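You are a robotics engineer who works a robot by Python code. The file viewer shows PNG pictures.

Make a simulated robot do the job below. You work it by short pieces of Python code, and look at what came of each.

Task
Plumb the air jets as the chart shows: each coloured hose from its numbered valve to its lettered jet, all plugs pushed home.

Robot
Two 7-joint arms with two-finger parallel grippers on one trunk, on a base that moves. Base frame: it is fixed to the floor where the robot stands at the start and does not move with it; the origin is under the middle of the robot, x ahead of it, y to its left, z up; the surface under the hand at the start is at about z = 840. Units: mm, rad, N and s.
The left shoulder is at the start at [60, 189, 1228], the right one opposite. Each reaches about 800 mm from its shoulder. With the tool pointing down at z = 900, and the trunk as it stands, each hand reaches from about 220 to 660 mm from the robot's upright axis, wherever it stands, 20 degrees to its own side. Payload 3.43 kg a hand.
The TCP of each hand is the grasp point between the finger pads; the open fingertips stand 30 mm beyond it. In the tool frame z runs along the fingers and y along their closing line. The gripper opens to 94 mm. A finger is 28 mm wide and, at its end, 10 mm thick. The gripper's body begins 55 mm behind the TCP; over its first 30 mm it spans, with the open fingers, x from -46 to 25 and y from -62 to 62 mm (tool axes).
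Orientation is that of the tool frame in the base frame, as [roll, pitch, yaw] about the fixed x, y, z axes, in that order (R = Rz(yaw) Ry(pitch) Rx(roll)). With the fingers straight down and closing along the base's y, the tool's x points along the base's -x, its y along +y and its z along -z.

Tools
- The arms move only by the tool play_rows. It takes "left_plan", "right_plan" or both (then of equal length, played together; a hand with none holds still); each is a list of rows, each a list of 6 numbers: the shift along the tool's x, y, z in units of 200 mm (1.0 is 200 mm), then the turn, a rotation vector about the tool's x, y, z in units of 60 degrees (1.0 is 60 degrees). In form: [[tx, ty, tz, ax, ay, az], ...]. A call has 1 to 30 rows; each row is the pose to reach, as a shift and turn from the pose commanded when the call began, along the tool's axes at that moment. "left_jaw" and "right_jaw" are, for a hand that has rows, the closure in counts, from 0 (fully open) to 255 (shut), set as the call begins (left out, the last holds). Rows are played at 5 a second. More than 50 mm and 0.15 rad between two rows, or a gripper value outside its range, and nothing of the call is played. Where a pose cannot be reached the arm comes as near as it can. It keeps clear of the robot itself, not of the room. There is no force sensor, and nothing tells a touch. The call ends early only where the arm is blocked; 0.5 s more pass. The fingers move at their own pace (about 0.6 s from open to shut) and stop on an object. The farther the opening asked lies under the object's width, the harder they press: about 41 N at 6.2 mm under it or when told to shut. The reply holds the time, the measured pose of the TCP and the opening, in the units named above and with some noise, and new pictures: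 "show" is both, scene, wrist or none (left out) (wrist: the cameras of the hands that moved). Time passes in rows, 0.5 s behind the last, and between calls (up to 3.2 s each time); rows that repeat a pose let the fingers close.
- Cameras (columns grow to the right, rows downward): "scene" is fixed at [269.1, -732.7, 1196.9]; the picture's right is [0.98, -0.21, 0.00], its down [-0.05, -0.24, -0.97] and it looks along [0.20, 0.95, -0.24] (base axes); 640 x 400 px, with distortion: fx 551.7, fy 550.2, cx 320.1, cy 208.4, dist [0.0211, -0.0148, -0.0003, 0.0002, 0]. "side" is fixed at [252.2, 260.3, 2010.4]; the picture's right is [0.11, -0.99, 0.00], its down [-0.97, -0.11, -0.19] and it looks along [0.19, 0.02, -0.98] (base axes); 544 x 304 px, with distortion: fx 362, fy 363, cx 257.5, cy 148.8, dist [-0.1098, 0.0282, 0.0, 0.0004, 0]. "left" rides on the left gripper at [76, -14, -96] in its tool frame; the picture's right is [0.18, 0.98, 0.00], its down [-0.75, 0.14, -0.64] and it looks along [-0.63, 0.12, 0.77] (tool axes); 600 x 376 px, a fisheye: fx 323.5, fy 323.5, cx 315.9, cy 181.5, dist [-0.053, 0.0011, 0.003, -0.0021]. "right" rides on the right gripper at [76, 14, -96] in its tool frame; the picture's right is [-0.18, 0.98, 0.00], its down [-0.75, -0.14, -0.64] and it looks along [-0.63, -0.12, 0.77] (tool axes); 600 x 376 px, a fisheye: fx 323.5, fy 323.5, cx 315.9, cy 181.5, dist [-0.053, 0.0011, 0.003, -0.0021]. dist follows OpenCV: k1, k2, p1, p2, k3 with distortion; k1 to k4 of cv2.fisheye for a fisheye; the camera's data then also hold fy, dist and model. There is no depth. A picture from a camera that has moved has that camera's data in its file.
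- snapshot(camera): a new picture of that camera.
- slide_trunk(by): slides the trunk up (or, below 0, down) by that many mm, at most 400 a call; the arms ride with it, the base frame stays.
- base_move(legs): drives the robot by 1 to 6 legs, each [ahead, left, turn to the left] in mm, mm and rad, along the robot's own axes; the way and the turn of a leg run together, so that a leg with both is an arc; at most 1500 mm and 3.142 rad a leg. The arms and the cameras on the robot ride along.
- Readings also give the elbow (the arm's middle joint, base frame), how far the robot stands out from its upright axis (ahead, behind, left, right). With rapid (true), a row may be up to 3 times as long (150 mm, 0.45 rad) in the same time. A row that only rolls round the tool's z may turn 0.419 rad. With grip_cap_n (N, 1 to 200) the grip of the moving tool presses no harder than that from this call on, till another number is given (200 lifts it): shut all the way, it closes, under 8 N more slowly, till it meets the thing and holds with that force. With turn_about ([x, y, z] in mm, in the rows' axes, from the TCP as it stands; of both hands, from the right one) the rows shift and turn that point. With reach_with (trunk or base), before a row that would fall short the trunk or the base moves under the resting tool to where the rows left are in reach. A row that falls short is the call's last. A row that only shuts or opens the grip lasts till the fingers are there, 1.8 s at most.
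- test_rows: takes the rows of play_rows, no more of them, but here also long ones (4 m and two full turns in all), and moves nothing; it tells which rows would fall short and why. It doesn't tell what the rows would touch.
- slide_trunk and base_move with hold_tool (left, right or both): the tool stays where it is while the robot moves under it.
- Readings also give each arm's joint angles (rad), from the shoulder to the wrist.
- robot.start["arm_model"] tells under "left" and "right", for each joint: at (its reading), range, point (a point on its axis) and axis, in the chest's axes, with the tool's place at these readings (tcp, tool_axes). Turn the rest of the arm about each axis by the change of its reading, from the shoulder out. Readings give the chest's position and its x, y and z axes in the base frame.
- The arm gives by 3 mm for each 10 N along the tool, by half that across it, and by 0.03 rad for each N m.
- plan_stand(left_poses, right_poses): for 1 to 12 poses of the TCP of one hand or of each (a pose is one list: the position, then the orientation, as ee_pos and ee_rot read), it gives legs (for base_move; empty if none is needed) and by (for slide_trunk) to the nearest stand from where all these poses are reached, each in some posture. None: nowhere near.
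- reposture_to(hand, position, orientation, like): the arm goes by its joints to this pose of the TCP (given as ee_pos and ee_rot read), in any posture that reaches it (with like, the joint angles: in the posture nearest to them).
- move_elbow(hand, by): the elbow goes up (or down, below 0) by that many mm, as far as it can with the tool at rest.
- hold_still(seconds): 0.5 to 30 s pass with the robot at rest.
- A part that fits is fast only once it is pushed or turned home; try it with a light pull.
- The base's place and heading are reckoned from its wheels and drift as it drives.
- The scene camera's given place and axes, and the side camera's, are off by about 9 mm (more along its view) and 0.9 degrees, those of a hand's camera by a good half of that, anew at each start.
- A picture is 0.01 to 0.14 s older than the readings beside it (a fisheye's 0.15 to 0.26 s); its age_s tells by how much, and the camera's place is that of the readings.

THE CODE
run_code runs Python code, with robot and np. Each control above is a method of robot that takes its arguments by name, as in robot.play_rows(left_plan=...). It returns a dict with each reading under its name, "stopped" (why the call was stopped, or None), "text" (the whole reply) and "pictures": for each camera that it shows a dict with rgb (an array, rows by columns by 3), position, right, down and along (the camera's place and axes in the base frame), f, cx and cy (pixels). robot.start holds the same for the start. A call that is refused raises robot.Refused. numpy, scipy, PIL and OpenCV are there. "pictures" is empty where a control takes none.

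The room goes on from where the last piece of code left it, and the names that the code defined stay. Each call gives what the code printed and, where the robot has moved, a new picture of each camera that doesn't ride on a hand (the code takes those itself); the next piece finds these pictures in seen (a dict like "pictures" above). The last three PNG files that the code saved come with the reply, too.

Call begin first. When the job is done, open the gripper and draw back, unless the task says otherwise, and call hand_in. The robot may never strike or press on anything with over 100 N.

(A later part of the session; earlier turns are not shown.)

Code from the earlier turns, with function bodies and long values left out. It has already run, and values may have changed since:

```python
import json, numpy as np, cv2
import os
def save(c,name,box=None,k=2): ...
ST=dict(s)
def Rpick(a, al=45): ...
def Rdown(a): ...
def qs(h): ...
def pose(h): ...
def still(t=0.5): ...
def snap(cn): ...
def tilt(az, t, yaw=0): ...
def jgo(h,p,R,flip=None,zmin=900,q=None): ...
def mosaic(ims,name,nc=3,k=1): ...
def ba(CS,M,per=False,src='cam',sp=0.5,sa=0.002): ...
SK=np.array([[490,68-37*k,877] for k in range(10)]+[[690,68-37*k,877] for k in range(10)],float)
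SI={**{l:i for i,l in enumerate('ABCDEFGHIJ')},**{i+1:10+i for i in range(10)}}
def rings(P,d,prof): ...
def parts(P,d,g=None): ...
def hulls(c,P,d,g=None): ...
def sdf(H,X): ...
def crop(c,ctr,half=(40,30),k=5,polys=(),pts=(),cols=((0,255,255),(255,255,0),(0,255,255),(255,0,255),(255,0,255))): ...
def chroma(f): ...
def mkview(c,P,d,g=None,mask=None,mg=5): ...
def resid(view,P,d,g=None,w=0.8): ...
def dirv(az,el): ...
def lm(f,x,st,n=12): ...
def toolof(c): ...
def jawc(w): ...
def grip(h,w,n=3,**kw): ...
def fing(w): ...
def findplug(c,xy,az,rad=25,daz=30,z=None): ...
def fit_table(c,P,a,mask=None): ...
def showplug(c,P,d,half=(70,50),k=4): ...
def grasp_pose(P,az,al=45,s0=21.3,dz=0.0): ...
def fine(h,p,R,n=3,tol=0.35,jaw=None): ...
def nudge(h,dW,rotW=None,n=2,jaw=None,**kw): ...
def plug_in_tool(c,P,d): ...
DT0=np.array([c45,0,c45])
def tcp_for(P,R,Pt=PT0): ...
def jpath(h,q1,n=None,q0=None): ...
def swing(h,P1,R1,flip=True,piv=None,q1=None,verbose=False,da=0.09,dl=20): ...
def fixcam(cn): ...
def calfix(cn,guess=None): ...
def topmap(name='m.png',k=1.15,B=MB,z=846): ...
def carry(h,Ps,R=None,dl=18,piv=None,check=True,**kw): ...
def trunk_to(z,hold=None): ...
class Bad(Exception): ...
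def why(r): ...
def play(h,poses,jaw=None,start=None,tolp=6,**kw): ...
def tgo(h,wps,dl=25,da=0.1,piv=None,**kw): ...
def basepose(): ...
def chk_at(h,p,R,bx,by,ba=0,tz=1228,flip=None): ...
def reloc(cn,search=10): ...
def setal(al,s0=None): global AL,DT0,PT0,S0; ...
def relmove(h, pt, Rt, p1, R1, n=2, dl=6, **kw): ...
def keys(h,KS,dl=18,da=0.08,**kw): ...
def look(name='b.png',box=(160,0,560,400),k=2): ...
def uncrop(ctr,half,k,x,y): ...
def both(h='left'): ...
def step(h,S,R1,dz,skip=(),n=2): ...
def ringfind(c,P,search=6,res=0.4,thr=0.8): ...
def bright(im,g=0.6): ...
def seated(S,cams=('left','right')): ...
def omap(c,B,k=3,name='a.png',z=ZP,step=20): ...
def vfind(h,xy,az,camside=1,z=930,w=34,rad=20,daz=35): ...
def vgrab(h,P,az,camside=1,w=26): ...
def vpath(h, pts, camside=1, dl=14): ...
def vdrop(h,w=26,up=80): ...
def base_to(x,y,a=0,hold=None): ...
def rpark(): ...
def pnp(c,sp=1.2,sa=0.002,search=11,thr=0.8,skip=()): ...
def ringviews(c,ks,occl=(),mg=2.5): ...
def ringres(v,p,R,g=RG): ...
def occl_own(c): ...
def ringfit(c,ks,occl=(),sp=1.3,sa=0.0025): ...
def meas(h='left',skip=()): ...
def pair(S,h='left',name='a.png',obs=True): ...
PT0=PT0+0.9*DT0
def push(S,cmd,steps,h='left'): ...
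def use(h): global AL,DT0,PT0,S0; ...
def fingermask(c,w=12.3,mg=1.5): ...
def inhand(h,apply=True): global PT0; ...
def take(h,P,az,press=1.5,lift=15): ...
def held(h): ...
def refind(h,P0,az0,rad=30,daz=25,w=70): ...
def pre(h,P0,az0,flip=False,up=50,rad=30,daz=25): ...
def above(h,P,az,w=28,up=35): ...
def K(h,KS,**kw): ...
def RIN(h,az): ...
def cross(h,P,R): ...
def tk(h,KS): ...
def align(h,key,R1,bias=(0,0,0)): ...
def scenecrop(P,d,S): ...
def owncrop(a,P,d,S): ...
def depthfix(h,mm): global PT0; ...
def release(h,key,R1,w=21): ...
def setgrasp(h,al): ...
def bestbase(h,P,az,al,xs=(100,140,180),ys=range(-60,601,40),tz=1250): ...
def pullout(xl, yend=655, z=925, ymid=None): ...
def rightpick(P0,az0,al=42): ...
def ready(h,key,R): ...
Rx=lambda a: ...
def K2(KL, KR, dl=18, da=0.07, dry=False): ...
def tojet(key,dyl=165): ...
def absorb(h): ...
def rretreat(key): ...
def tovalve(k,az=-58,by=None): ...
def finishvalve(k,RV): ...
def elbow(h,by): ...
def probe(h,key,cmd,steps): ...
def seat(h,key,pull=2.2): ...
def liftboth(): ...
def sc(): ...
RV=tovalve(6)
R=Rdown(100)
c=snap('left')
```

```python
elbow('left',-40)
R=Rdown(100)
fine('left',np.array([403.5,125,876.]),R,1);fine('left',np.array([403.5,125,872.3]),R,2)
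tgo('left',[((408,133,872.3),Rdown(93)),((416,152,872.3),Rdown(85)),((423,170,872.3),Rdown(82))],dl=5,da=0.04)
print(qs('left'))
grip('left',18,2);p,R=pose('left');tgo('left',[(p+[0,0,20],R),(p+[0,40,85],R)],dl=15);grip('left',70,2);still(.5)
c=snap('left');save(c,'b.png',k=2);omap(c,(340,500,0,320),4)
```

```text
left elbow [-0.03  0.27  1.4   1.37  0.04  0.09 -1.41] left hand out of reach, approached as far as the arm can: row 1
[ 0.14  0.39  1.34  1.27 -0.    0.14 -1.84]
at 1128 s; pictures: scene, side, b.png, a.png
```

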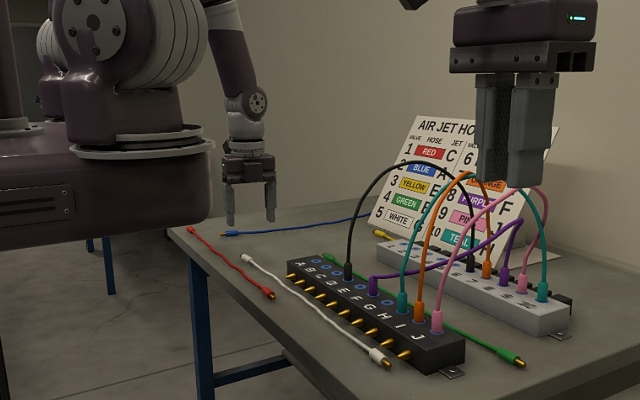

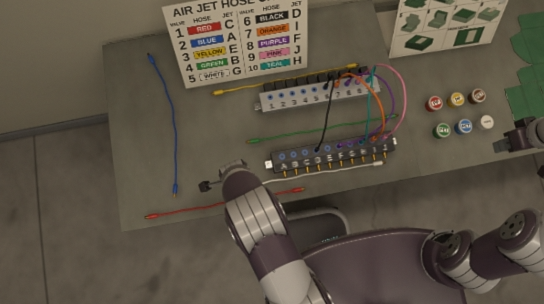

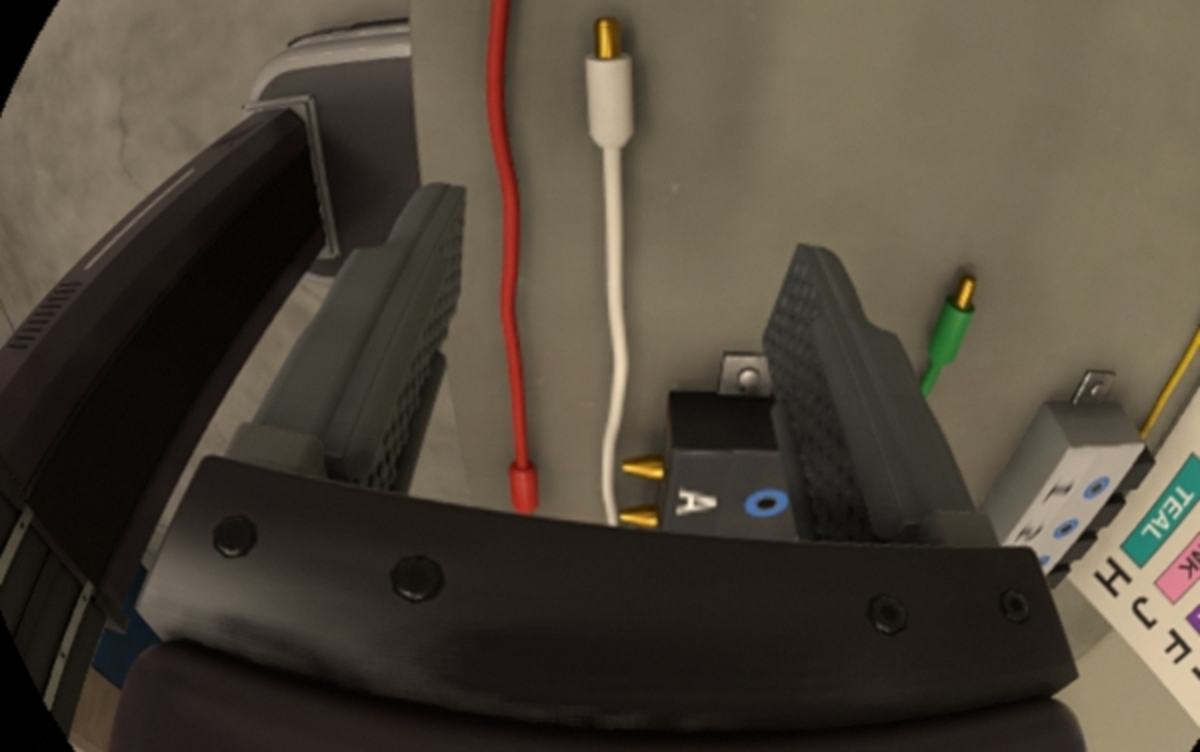

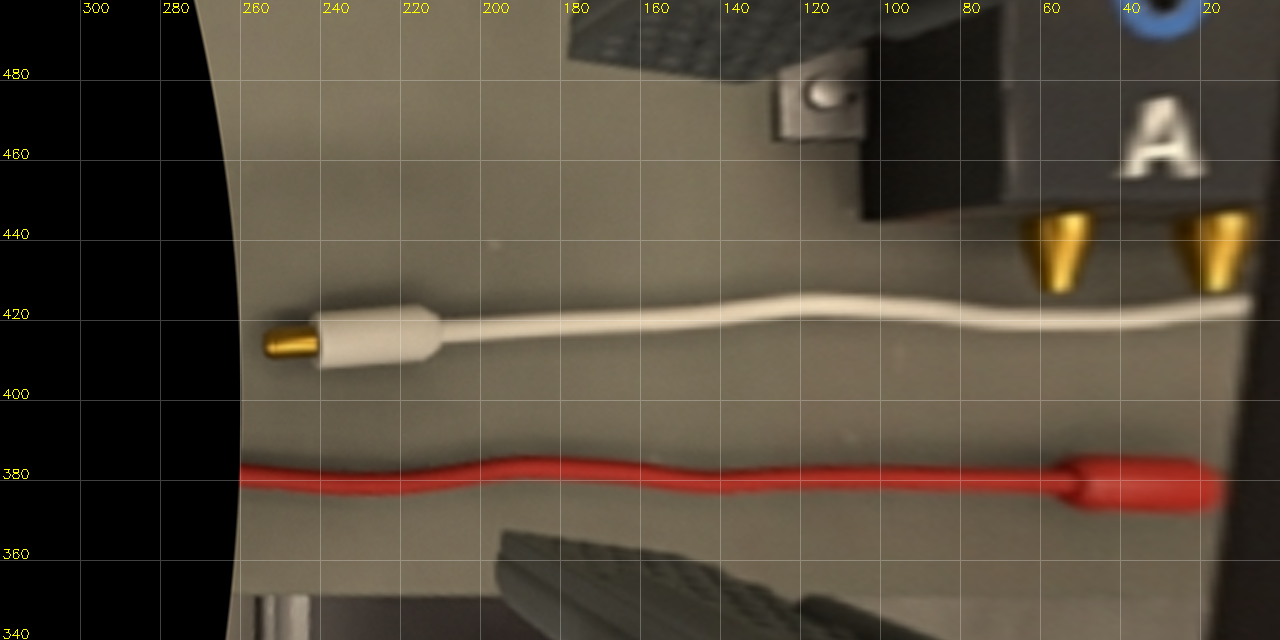

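```python
print(bestbase('left',(415,241),94,42,xs=(40,80,120),ys=range(-180,200,40)))
setgrasp('left',42)
base_to(80,-20)
P,az=pre('left',(415,241),94);os.replace('a.png','f.png')
if np.linalg.norm(P[:2]-[415,241])<12:
    above('left',P,az);take('left',P,az)
```

```text
[(0.32, 120, 20), (0.3, 120, 60), (0.3, 120, -20), (0.28, 80, 20), (0.26, 120, 100), (0.26, 120, -60)]
base [ 78.01 -17.31   0.  ] 
found 3.9 [416.4  241.55 848.  ] 94.22617259459909 0.4727467220153004 [-0.34  0.75  0.75  1.64 -1.16  0.74 -0.01]
  at [416.   241.93 848.  ] 94.3 0.51 tool err [ 1.53  0.69 14.47]
  at [415.34 241.46 848.  ] 94.2 0.53 tool err [-0.02  0.6   4.36]
  before closing: err [-0.19  1.2  -0.65] [-0.33  0.91  0.78  1.49 -1.21  0.71  0.05]
  opening 12.3
  in hand: axial 0.53 lateral 0.34 e 0.76
at 1140 s; pictures: scene, side, f.png, a.png
```

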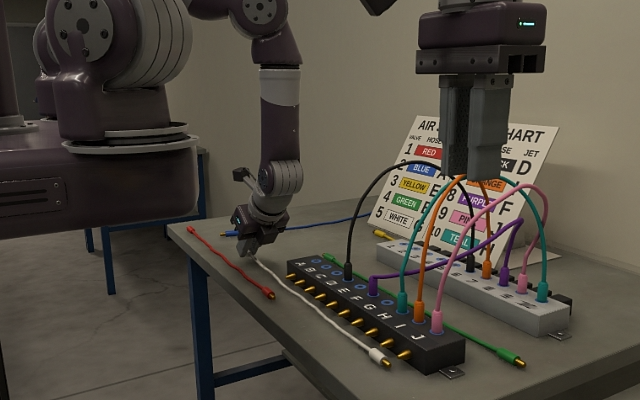

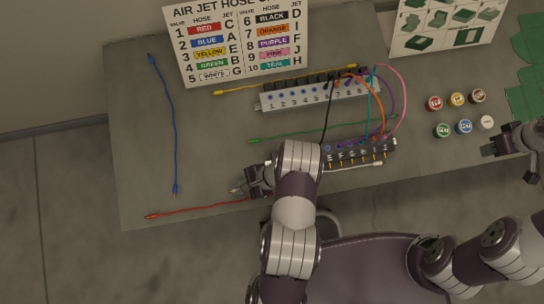

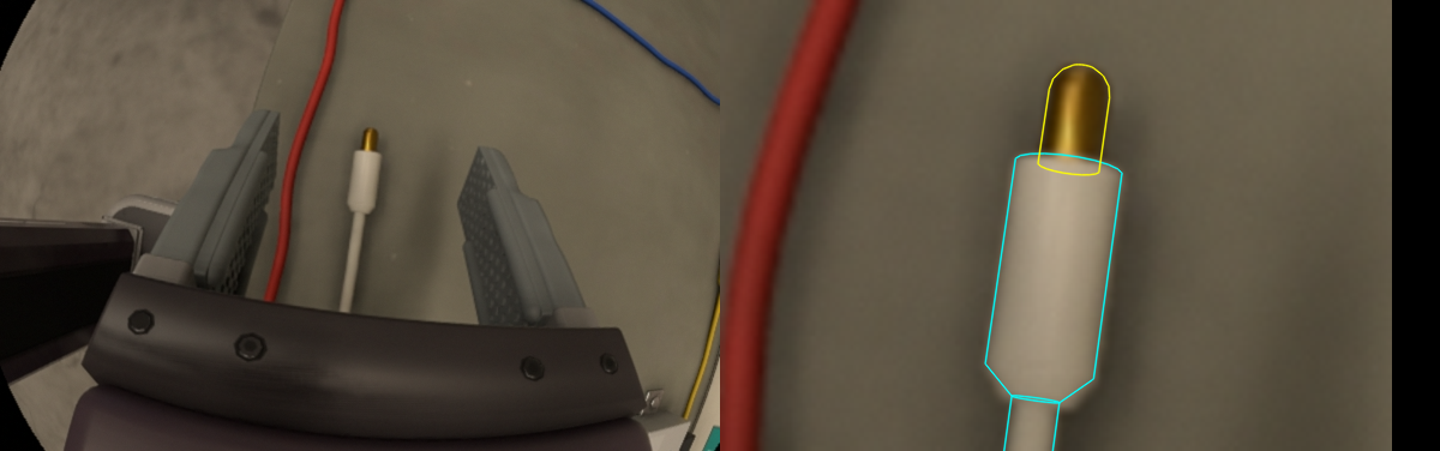

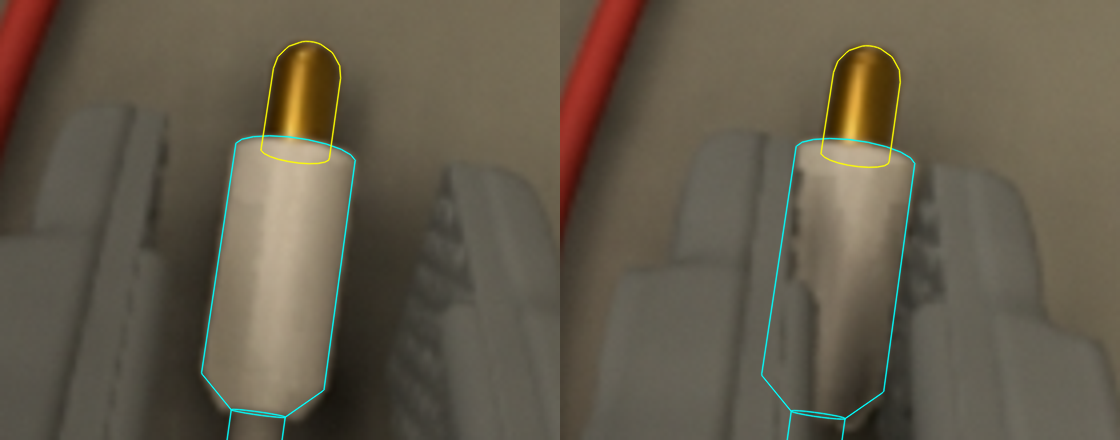

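```python
base_to(15,-20,0,'left')
P=held('left')
K('left',[((412,P[1]+8,890),Rpick(88,20)),((410,P[1]+20,925),Rdown(90))],dl=12)
bx,by,_=basepose()
base_to(bx,by+200)
look('b.png',(160,160,480,400),3)
```

```text
base [ 13.02 -21.58   0.01] 
left [408. 260. 925.] [ 0.25  0.9  -0.08  2.16  0.04  0.15 -1.86] span 731
base [ 18.58 179.2    0.  ]
at 1150 s; pictures: scene, side, b.png
```

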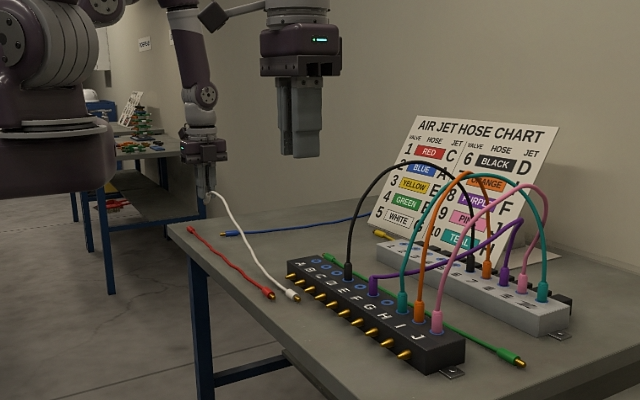

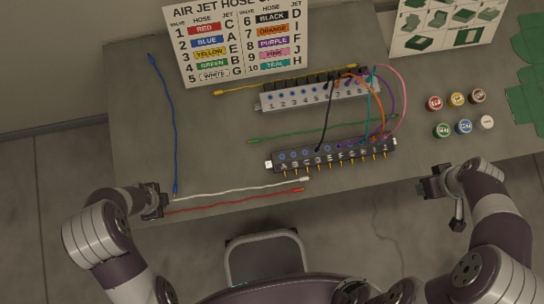

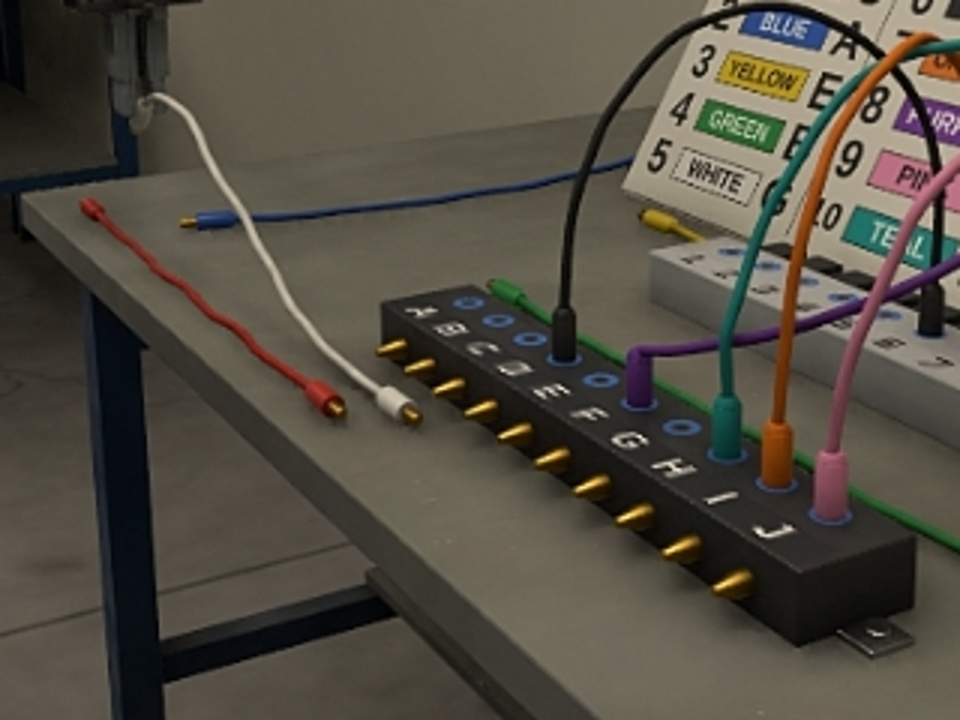

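```python
bx,by,_=basepose()
base_to(bx,by+110)
base_to(85,by+150)
base_to(85,500,0,'left')
K('left',[((484,635,925),tilt(-90,15)),((486,658,925),tilt(-88,32))],dl=10);still(.5)
topmap()
```

```text
base [ 17.17 286.49   0.  ] 
base [ 83.74 328.63  -0.  ] 
base [ 91.46 497.53  -0.  ] 
left [485. 658. 927.] [ 0.27  0.8   0.32  1.87  1.13  0.61 -2.89] span 617
at 1163 s; pictures: scene, side, m.png
```

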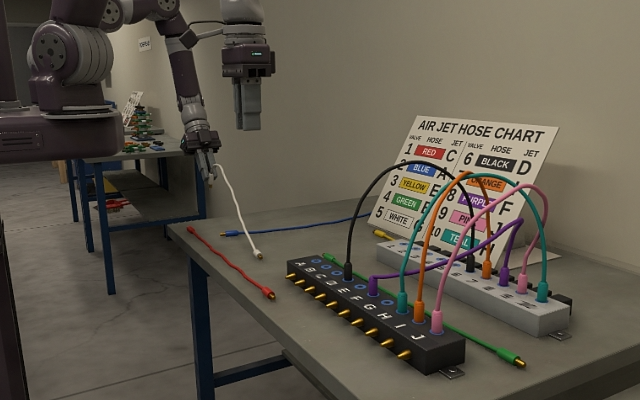

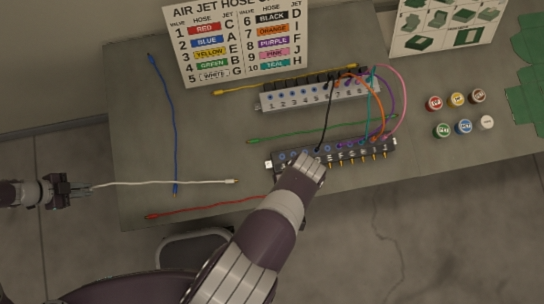

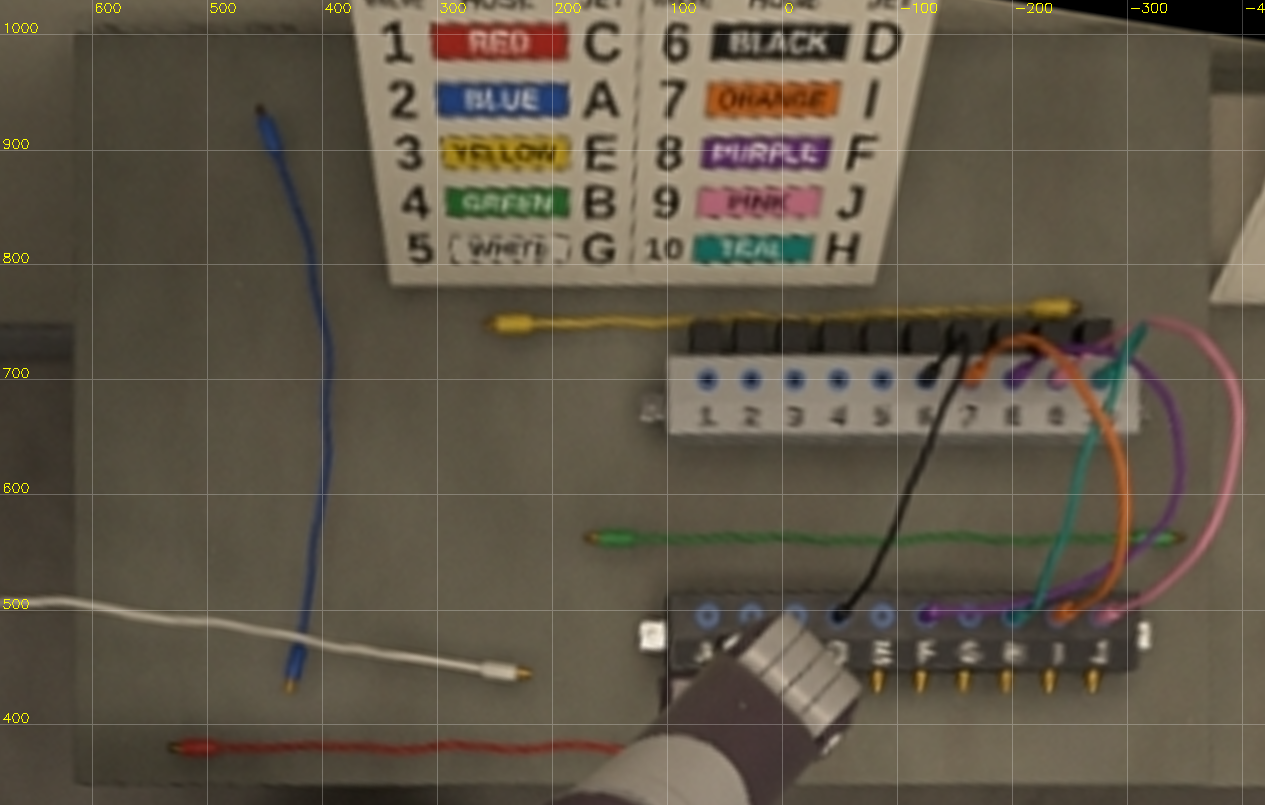

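```python
rightpick((445,231),-97)
```

```text
found 4.1 [447.03 232.41 848.  ] -97.3883655789217 0.4659556213224227 [-0.26  1.05  0.28  1.83 -1.2   0.73  0.02]
  at [447.45 232.33 848.  ] -97.4 0.48 tool err [ 2.    0.13 12.9 ]
  at [446.97 231.32 848.  ] -97.5 0.48 tool err [0.34 1.04 6.23]
  before closing: err [-0.77 -0.54 -1.52] [-0.27  1.21  0.29  1.68 -1.21  0.72  0.05]
  opening 12.3
  in hand: axial 0.34 lateral 0.38 e 0.73
at 1175 s; pictures: scene, side, f.png, a.png
```

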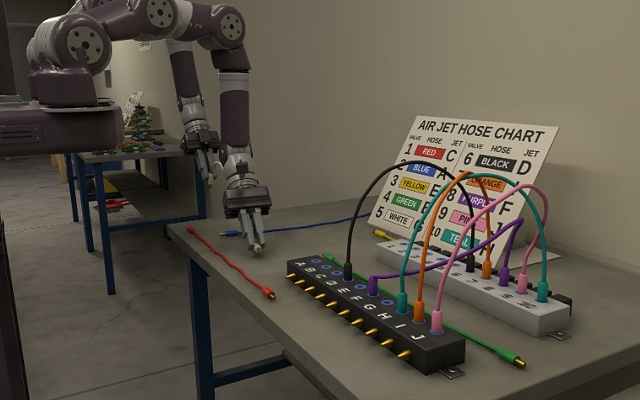

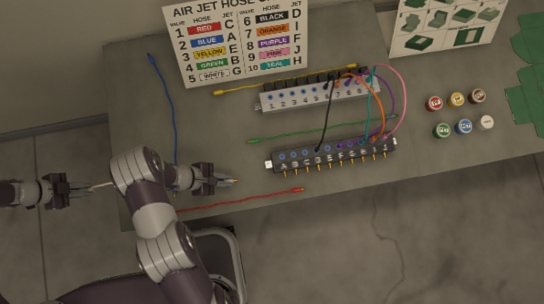

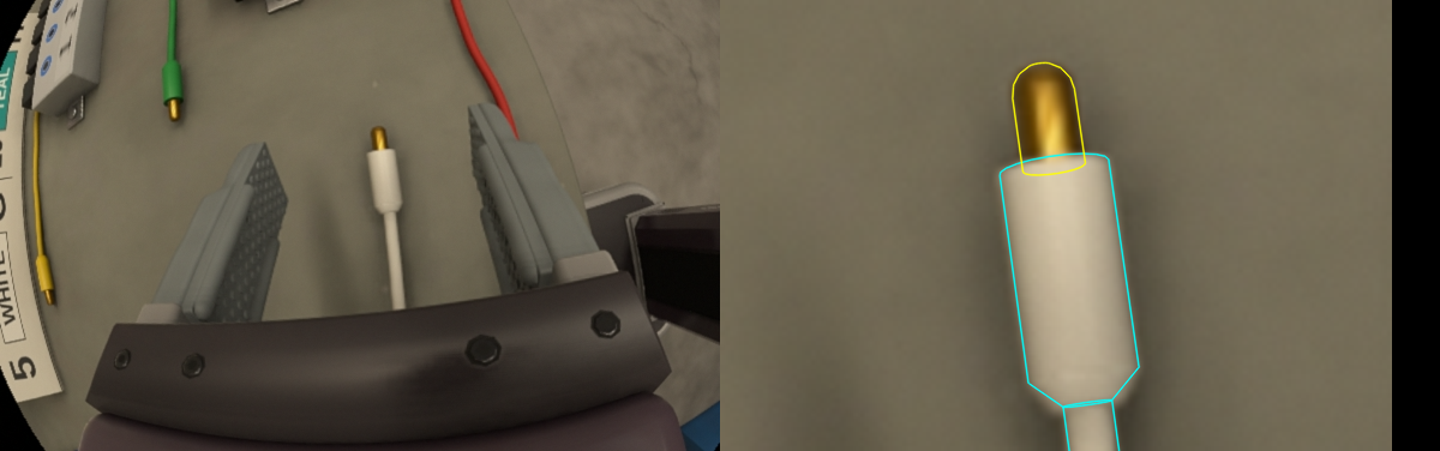

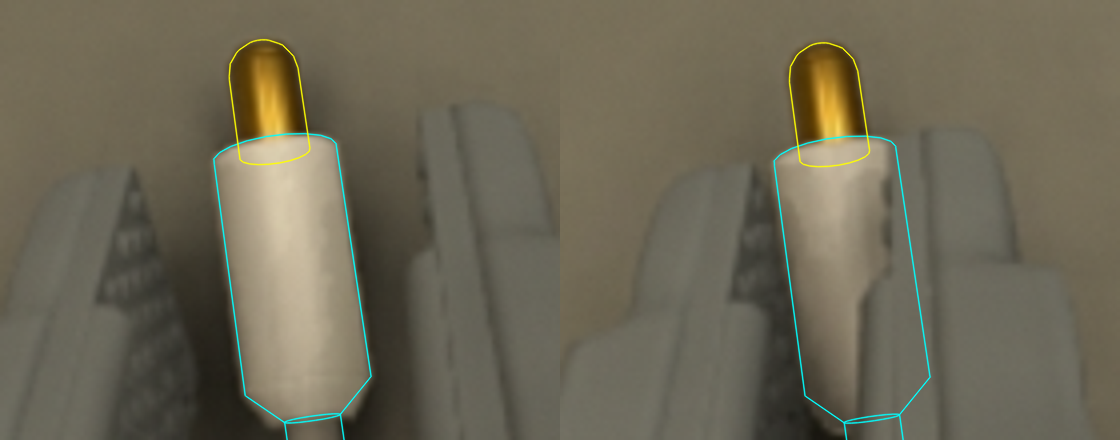

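```python
K('right',[((478,250,905),Rpick(-93,30))],dl=10)
base_to(136,500)
RR=liftboth()
look(box=(0,0,400,400))
```

```text
right [477. 248. 906.] [-0.19  0.95  0.25  1.87 -1.2   0.55 -0.15] span 412
base [126.38 503.7    0.  ] 
right [ 591.  300. 1001.] [ 0.02  0.82 -0.12  1.96  0.01  0.48 -1.42] span 375
left [ 622.  592. 1041.] [ 0.08  0.73  0.13  1.73  0.93  0.79 -2.32] span 297
right [ 569.  299. 1109.] [ 0.04  0.68 -0.12  2.02  0.    0.56 -0.21] span 304
left [ 690.  511. 1135.] [-0.07  0.78  0.09  1.63  1.22  0.71 -2.15] span 246
left [ 705.  784. 1135.] [ 0.48  0.82  0.12  1.52  1.08  0.85 -2.18]
right [ 558.  630. 1138.] [-1.02  0.52  0.4   1.81 -1.72  0.69  2.59]
at 1197 s; pictures: scene, side, b.png
```

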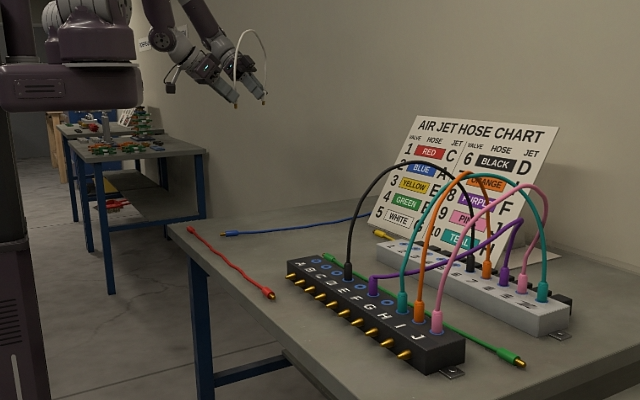

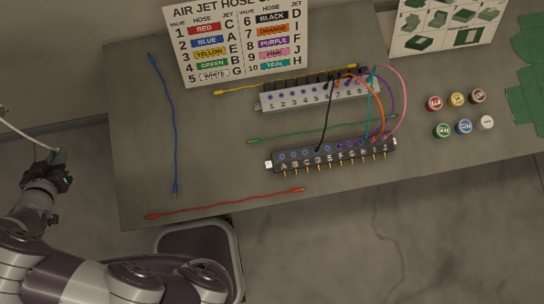

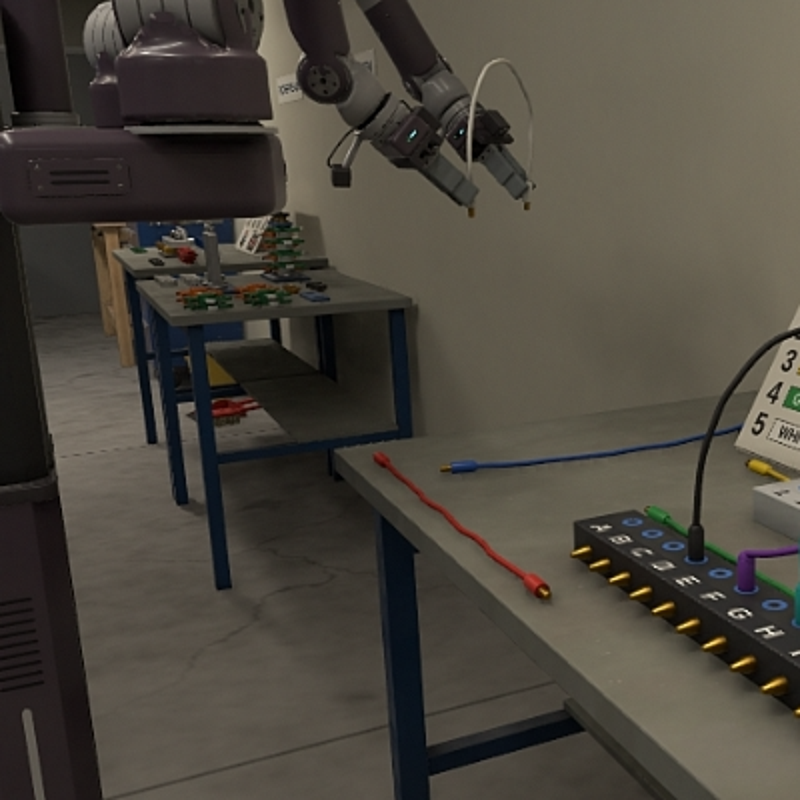

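```python
S=SK[SI['G']];bx,by,_=basepose()
base_to(62,by+S[1]-held('right')[1])
K('right',[((462,S[1],1130),RR)])
K('left',[((630,0,1160),tilt(-50,45))])
trunk_to(1250)
K('right',[((462,S[1],960),RR),((462,S[1],930),RR)],dl=14);still(.5)
use('right');a,p,R,P=meas('right');print(P-S,a['n'],a.get('e'),a['d'])
save(a,'a.png',k=2);look()
```

```text
base [  57.96 -267.4    -0.02] 
right [ 461. -155. 1129.] [-1.07  0.48  0.46  1.86 -1.75  0.73  2.68] span 237
left [ 630.   -2. 1160.] [ 0.49  0.74  0.13  1.58  1.13  0.86 -2.21] span 231
right [ 460. -156.  931.] [-1.07  0.75  0.64  1.61 -1.96  0.77  2.96] span 269
[-27.64  -5.8   54.62] 4 0.3201618518383033 [ 3.83 -4.92  3.72 -0.    0.02  0.  ]
at 1210 s; pictures: scene, side, a.png, b.png
```

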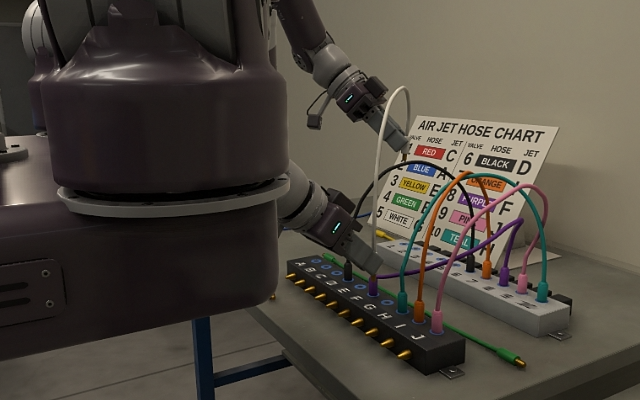

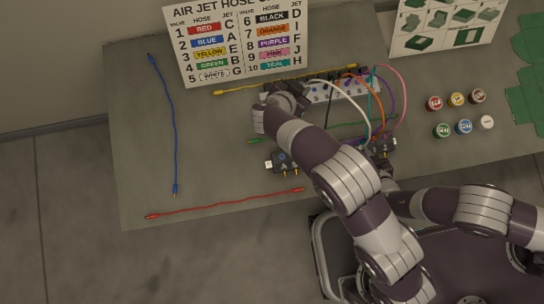

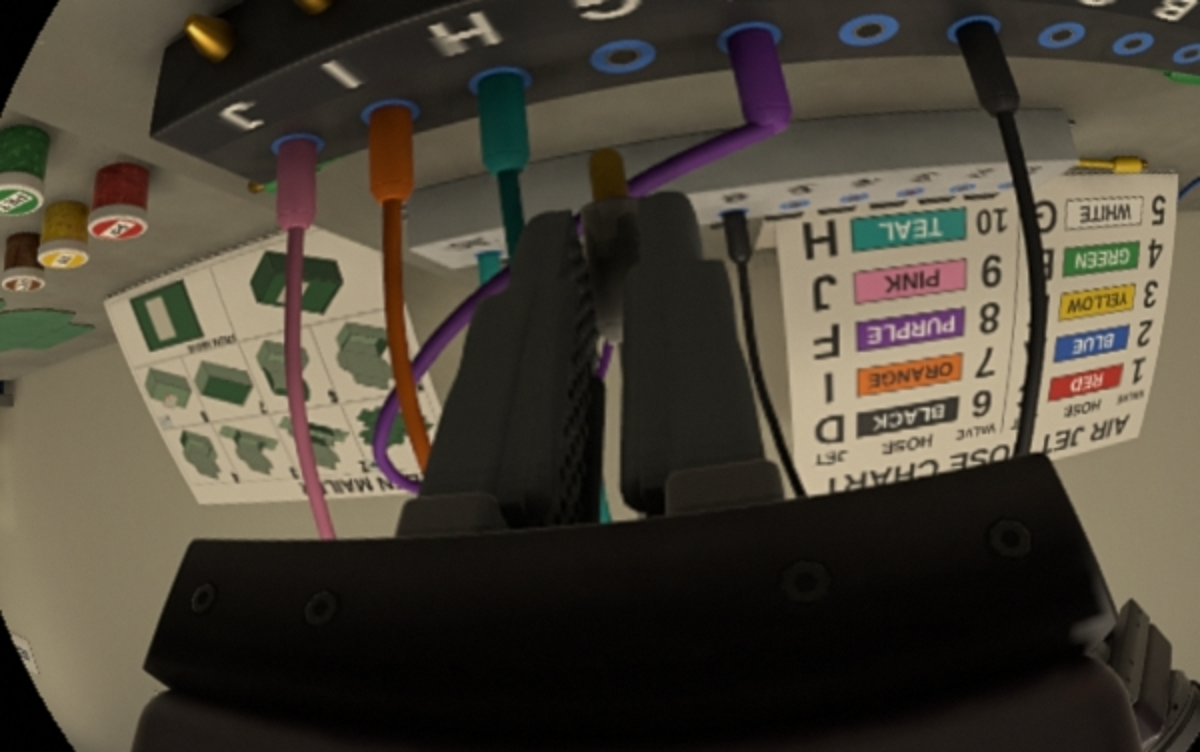

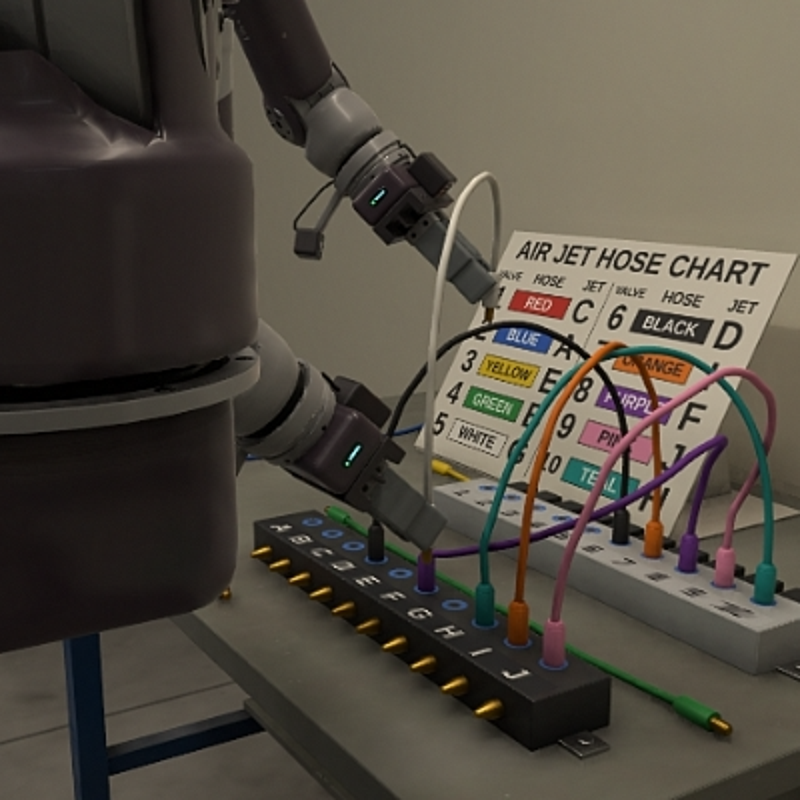

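```python
absorb('right')
base_to(58,-300,0,'both')
trunk_to(1225,'both')
absorb('right');print(qs('right'),qs('left'),held('right'))
if qs('right')[6]>2.75: elbow('right',-40)
use('right');im,x=inhand('right')
a,p,R,P=meas('right');relmove('right',p,R,S+[-26,0,32]-RR@PT0,RR,dl=8)
a,p,R,P=meas('right');print(P-S,a['n'],a.get('e'))
relmove('right',p,R,S+[-24,0,19.5]-RR@PT0,RR,dl=5)
a,p,R,P=meas('right');print(P-S,a['n'],a.get('e'),qs('right'))
mosaic([a,bright(crop(snap('scene'),(385,290),(60,38),5),.8)],'a.png',2,1.5)
```

```text
absorb [ 3.81 -4.91  3.72]
base [  55.61 -295.2    -0.02] 
absorb [ 0.09 -0.23  2.93]
[-1.1   0.73  0.56  1.59 -1.83  0.74  2.81] [ 0.54  0.75  0.1   1.51  1.04  0.94 -2.12] [ 464.49 -159.25  929.59]
right elbow [-1.1   0.34  1.33  0.95 -1.53  0.71  2.42] 
  in hand: axial 0.01 lateral 0.17 e 0.89
[-26.93   0.33  31.15] 4 0.35178961462372305
[-23.21   0.    19.77] 4 0.3722331270910841 [-1.11  0.5   1.34  0.82 -1.59  0.74  2.5 ]
at 1219 s; pictures: scene, side, a.png
```

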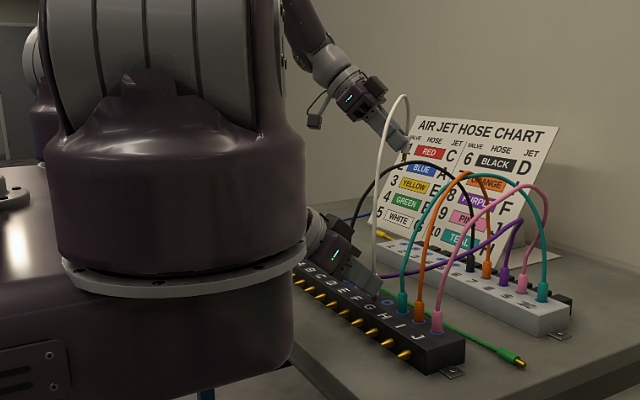

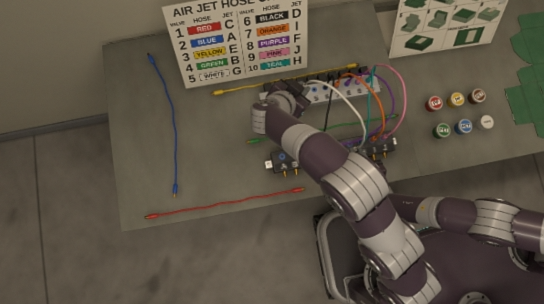

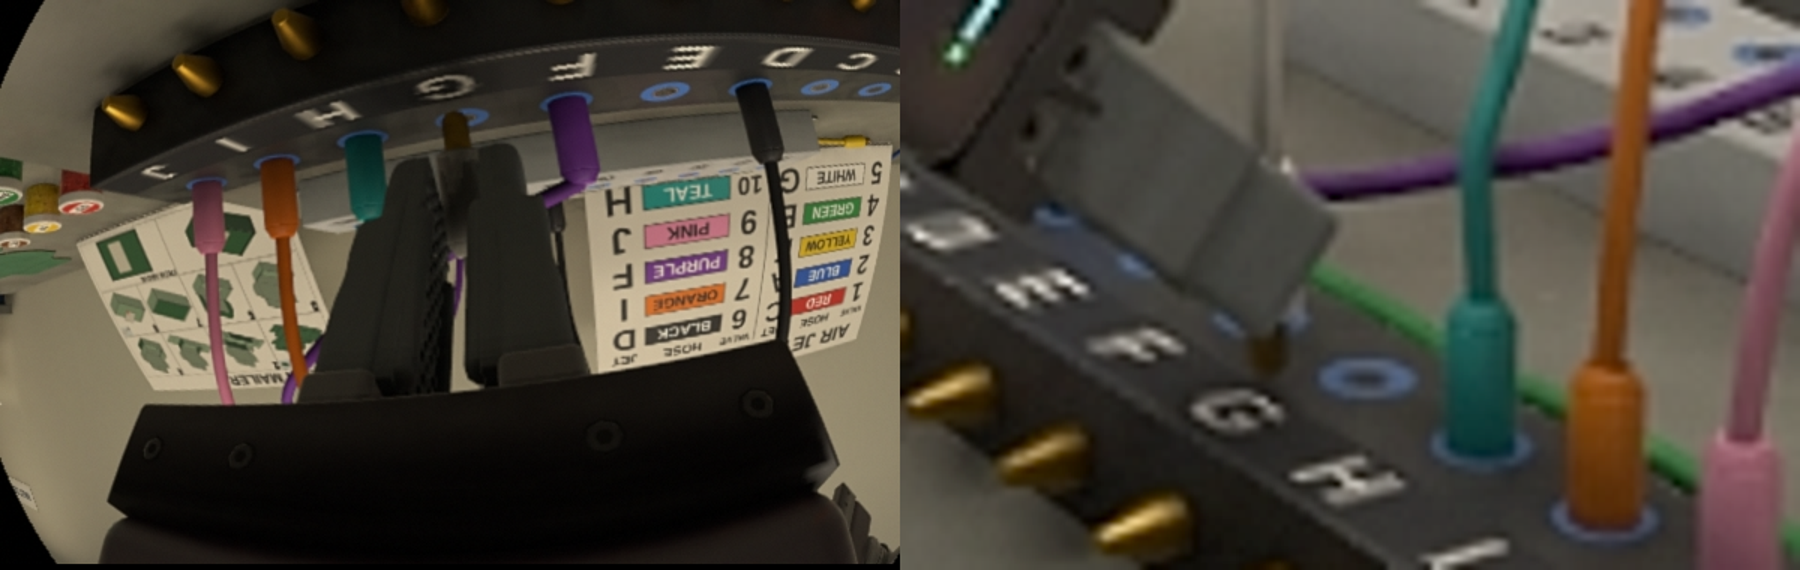

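```python
a,p,R,P=meas('right')
for dx,dz in((-10,18.5),(0,18),(0,16.5),(0,16.5),(0,16.5)):
    relmove('right',p,R,S+[dx,0,dz]-RR@PT0,RR,dl=4);a,p,R,P=meas('right');e=P-S;print(e,(R@DT0)[:2]*57.3,a['n'],a.get('e'))
    if dz<17 and np.hypot(*e[:2])<0.6 and e[2]>14.3: break
d=R@DT0
mosaic([a,owncrop(a,P,d,S),scenecrop(P,d,S),bright(crop(snap('scene'),(395,285),(60,50),5),.8)],'a.png',2)
```

```text
[-9.71  0.39 17.89] [0.24 0.08] 4 0.3571629675940769
[-2.27 -0.22 18.68] [ 0.22 -0.04] 4 0.3269386113024193
[ 1.38  0.26 16.18] [ 0.25 -0.1 ] 4 0.32857339339274255
[ 0.64  0.76 16.31] [-0.25  0.09] 4 0.33143435772216273
[ 0.43  0.07 16.18] [-0.2   0.09] 4 0.330485068652499
at 1223 s; pictures: scene, side, a.png
```

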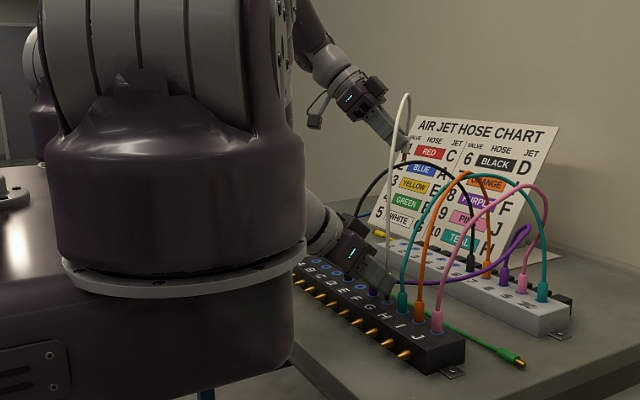

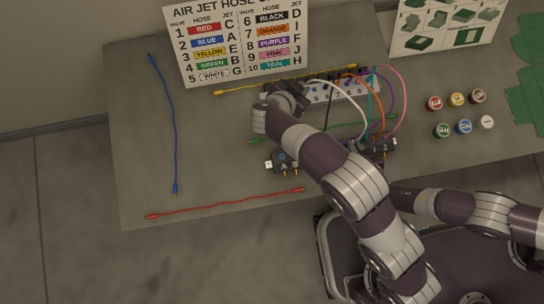

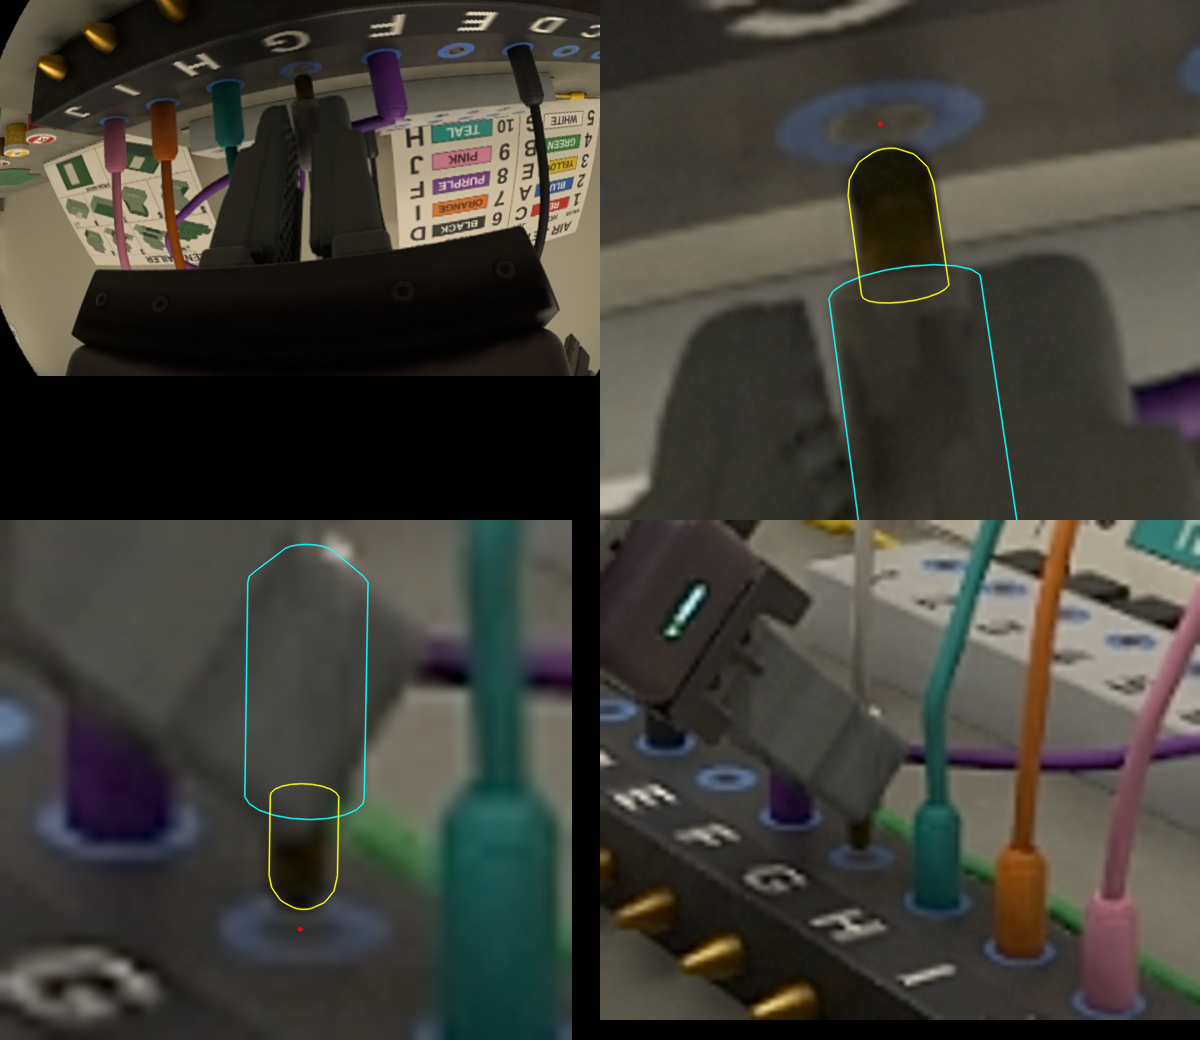

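```python
depthfix('right',0.7)
for i in range(3):
    a,p,R,P=meas('right');e=P-S;print(e)
    if np.hypot(*e[:2])<0.45: break
    relmove('right',p,R,S+[0,0,16]-RR@PT0,RR,dl=4)
if seat('right','G'):
    im=release('right','G',RR,19);mosaic([im,bright(crop(snap('scene'),(400,280),(80,60),5),.8)],'a.png',2)
```

```text
[-0.29  0.07 16.19]
   11.5:[-0.4, 0.0, 11.2] 8.5:[0.0, -0.2, 10.2] 6.0:[-0.3, -0.3, 7.2] 2.0:[-0.7, -0.4, 5.7] -2.0:[-1.6, -0.7, 1.5] -5.0:[-1.4, -0.5, -0.1] -7.5:[-1.4, -0.5, -0.1] 0.0:[-1.3, -0.7, -0.1] 2.2:[-2.0, -0.8, 0.1] -7.5:[-1.1, -0.5, -0.1] -1.5:[-1.2, -0.6, -0.1]
  seated at -0.09, in pull 0.13, end -0.15 HOLDS
at 1238 s; pictures: scene, side, a.png
```

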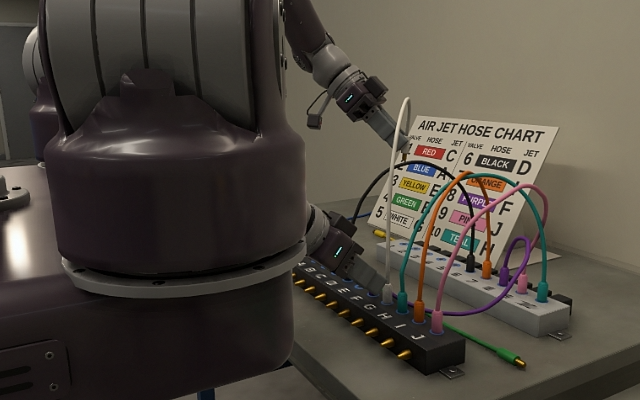

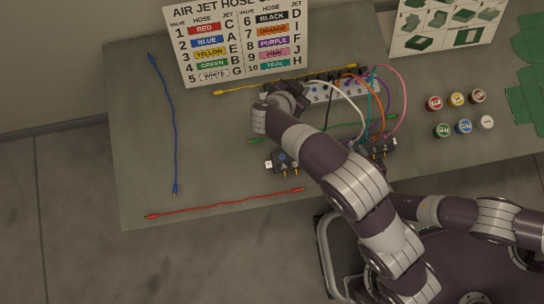

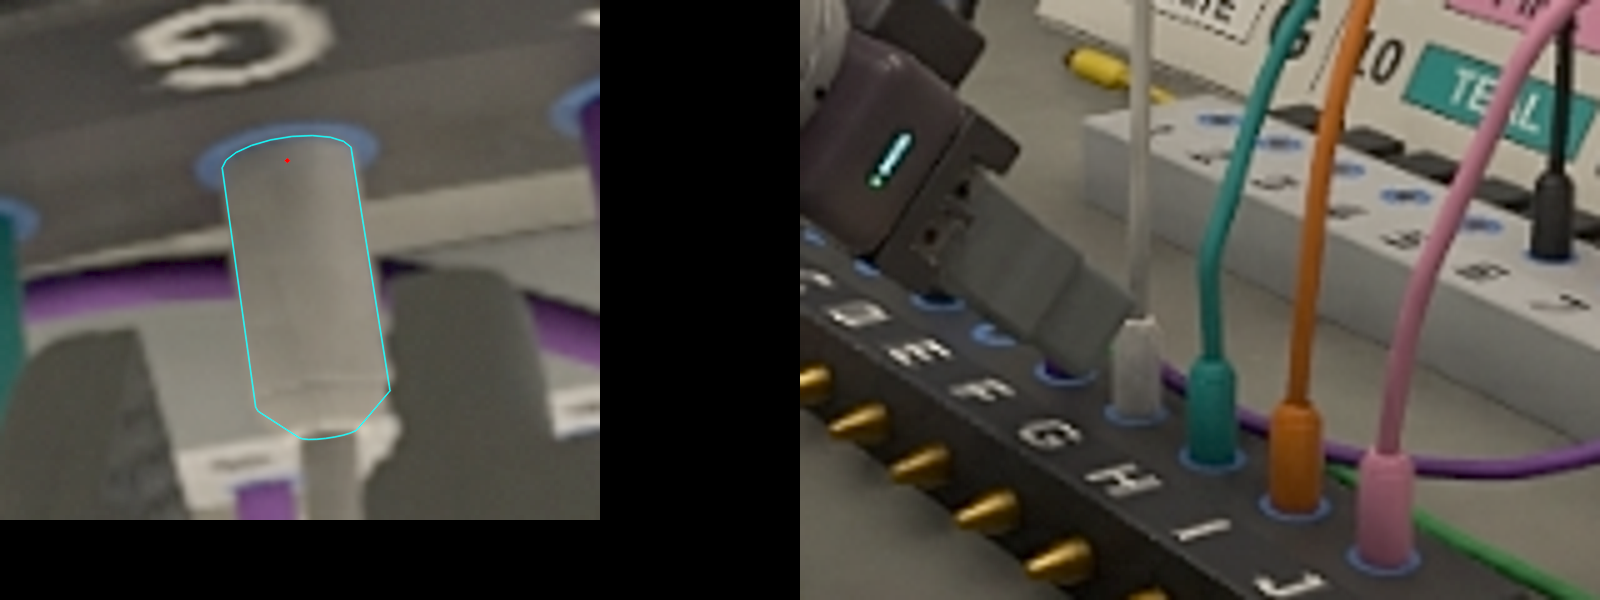

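```python
trunk_to(1255,'both')
rretreat('G')
RV=tovalve(5)
absorb('left')
ready('left',5,RV)
look()
```

```text
right [ 397. -175. 1128.] [-0.84  0.33  0.41  1.44 -0.    0.97  0.82] span 296
base [150.32 -29.39  -0.02] 
left [692. -80. 918.] [-0.21  0.95  0.5   1.44  2.14  0.68 -2.85] span 491
above 5 [-0.32  2.53 41.18] 3 0.21375537051455318
absorb [-2.84  1.65 -0.51]
  in hand: axial -0.17 lateral -0.12 e 0.64
  dz 24.0 -> [ 0.19  0.13 24.52] tilt [0.13 0.02] n 4 e 0.24
  dz 19.0 -> [ 0.03  0.29 17.64] tilt [0.04 0.07] n 4 e 0.36
  dz 16.5 -> [ 0.29 -0.04 17.61] tilt [0.01 0.09] n 4 e 0.36
at 1268 s; pictures: scene, side, a.png, b.png
```

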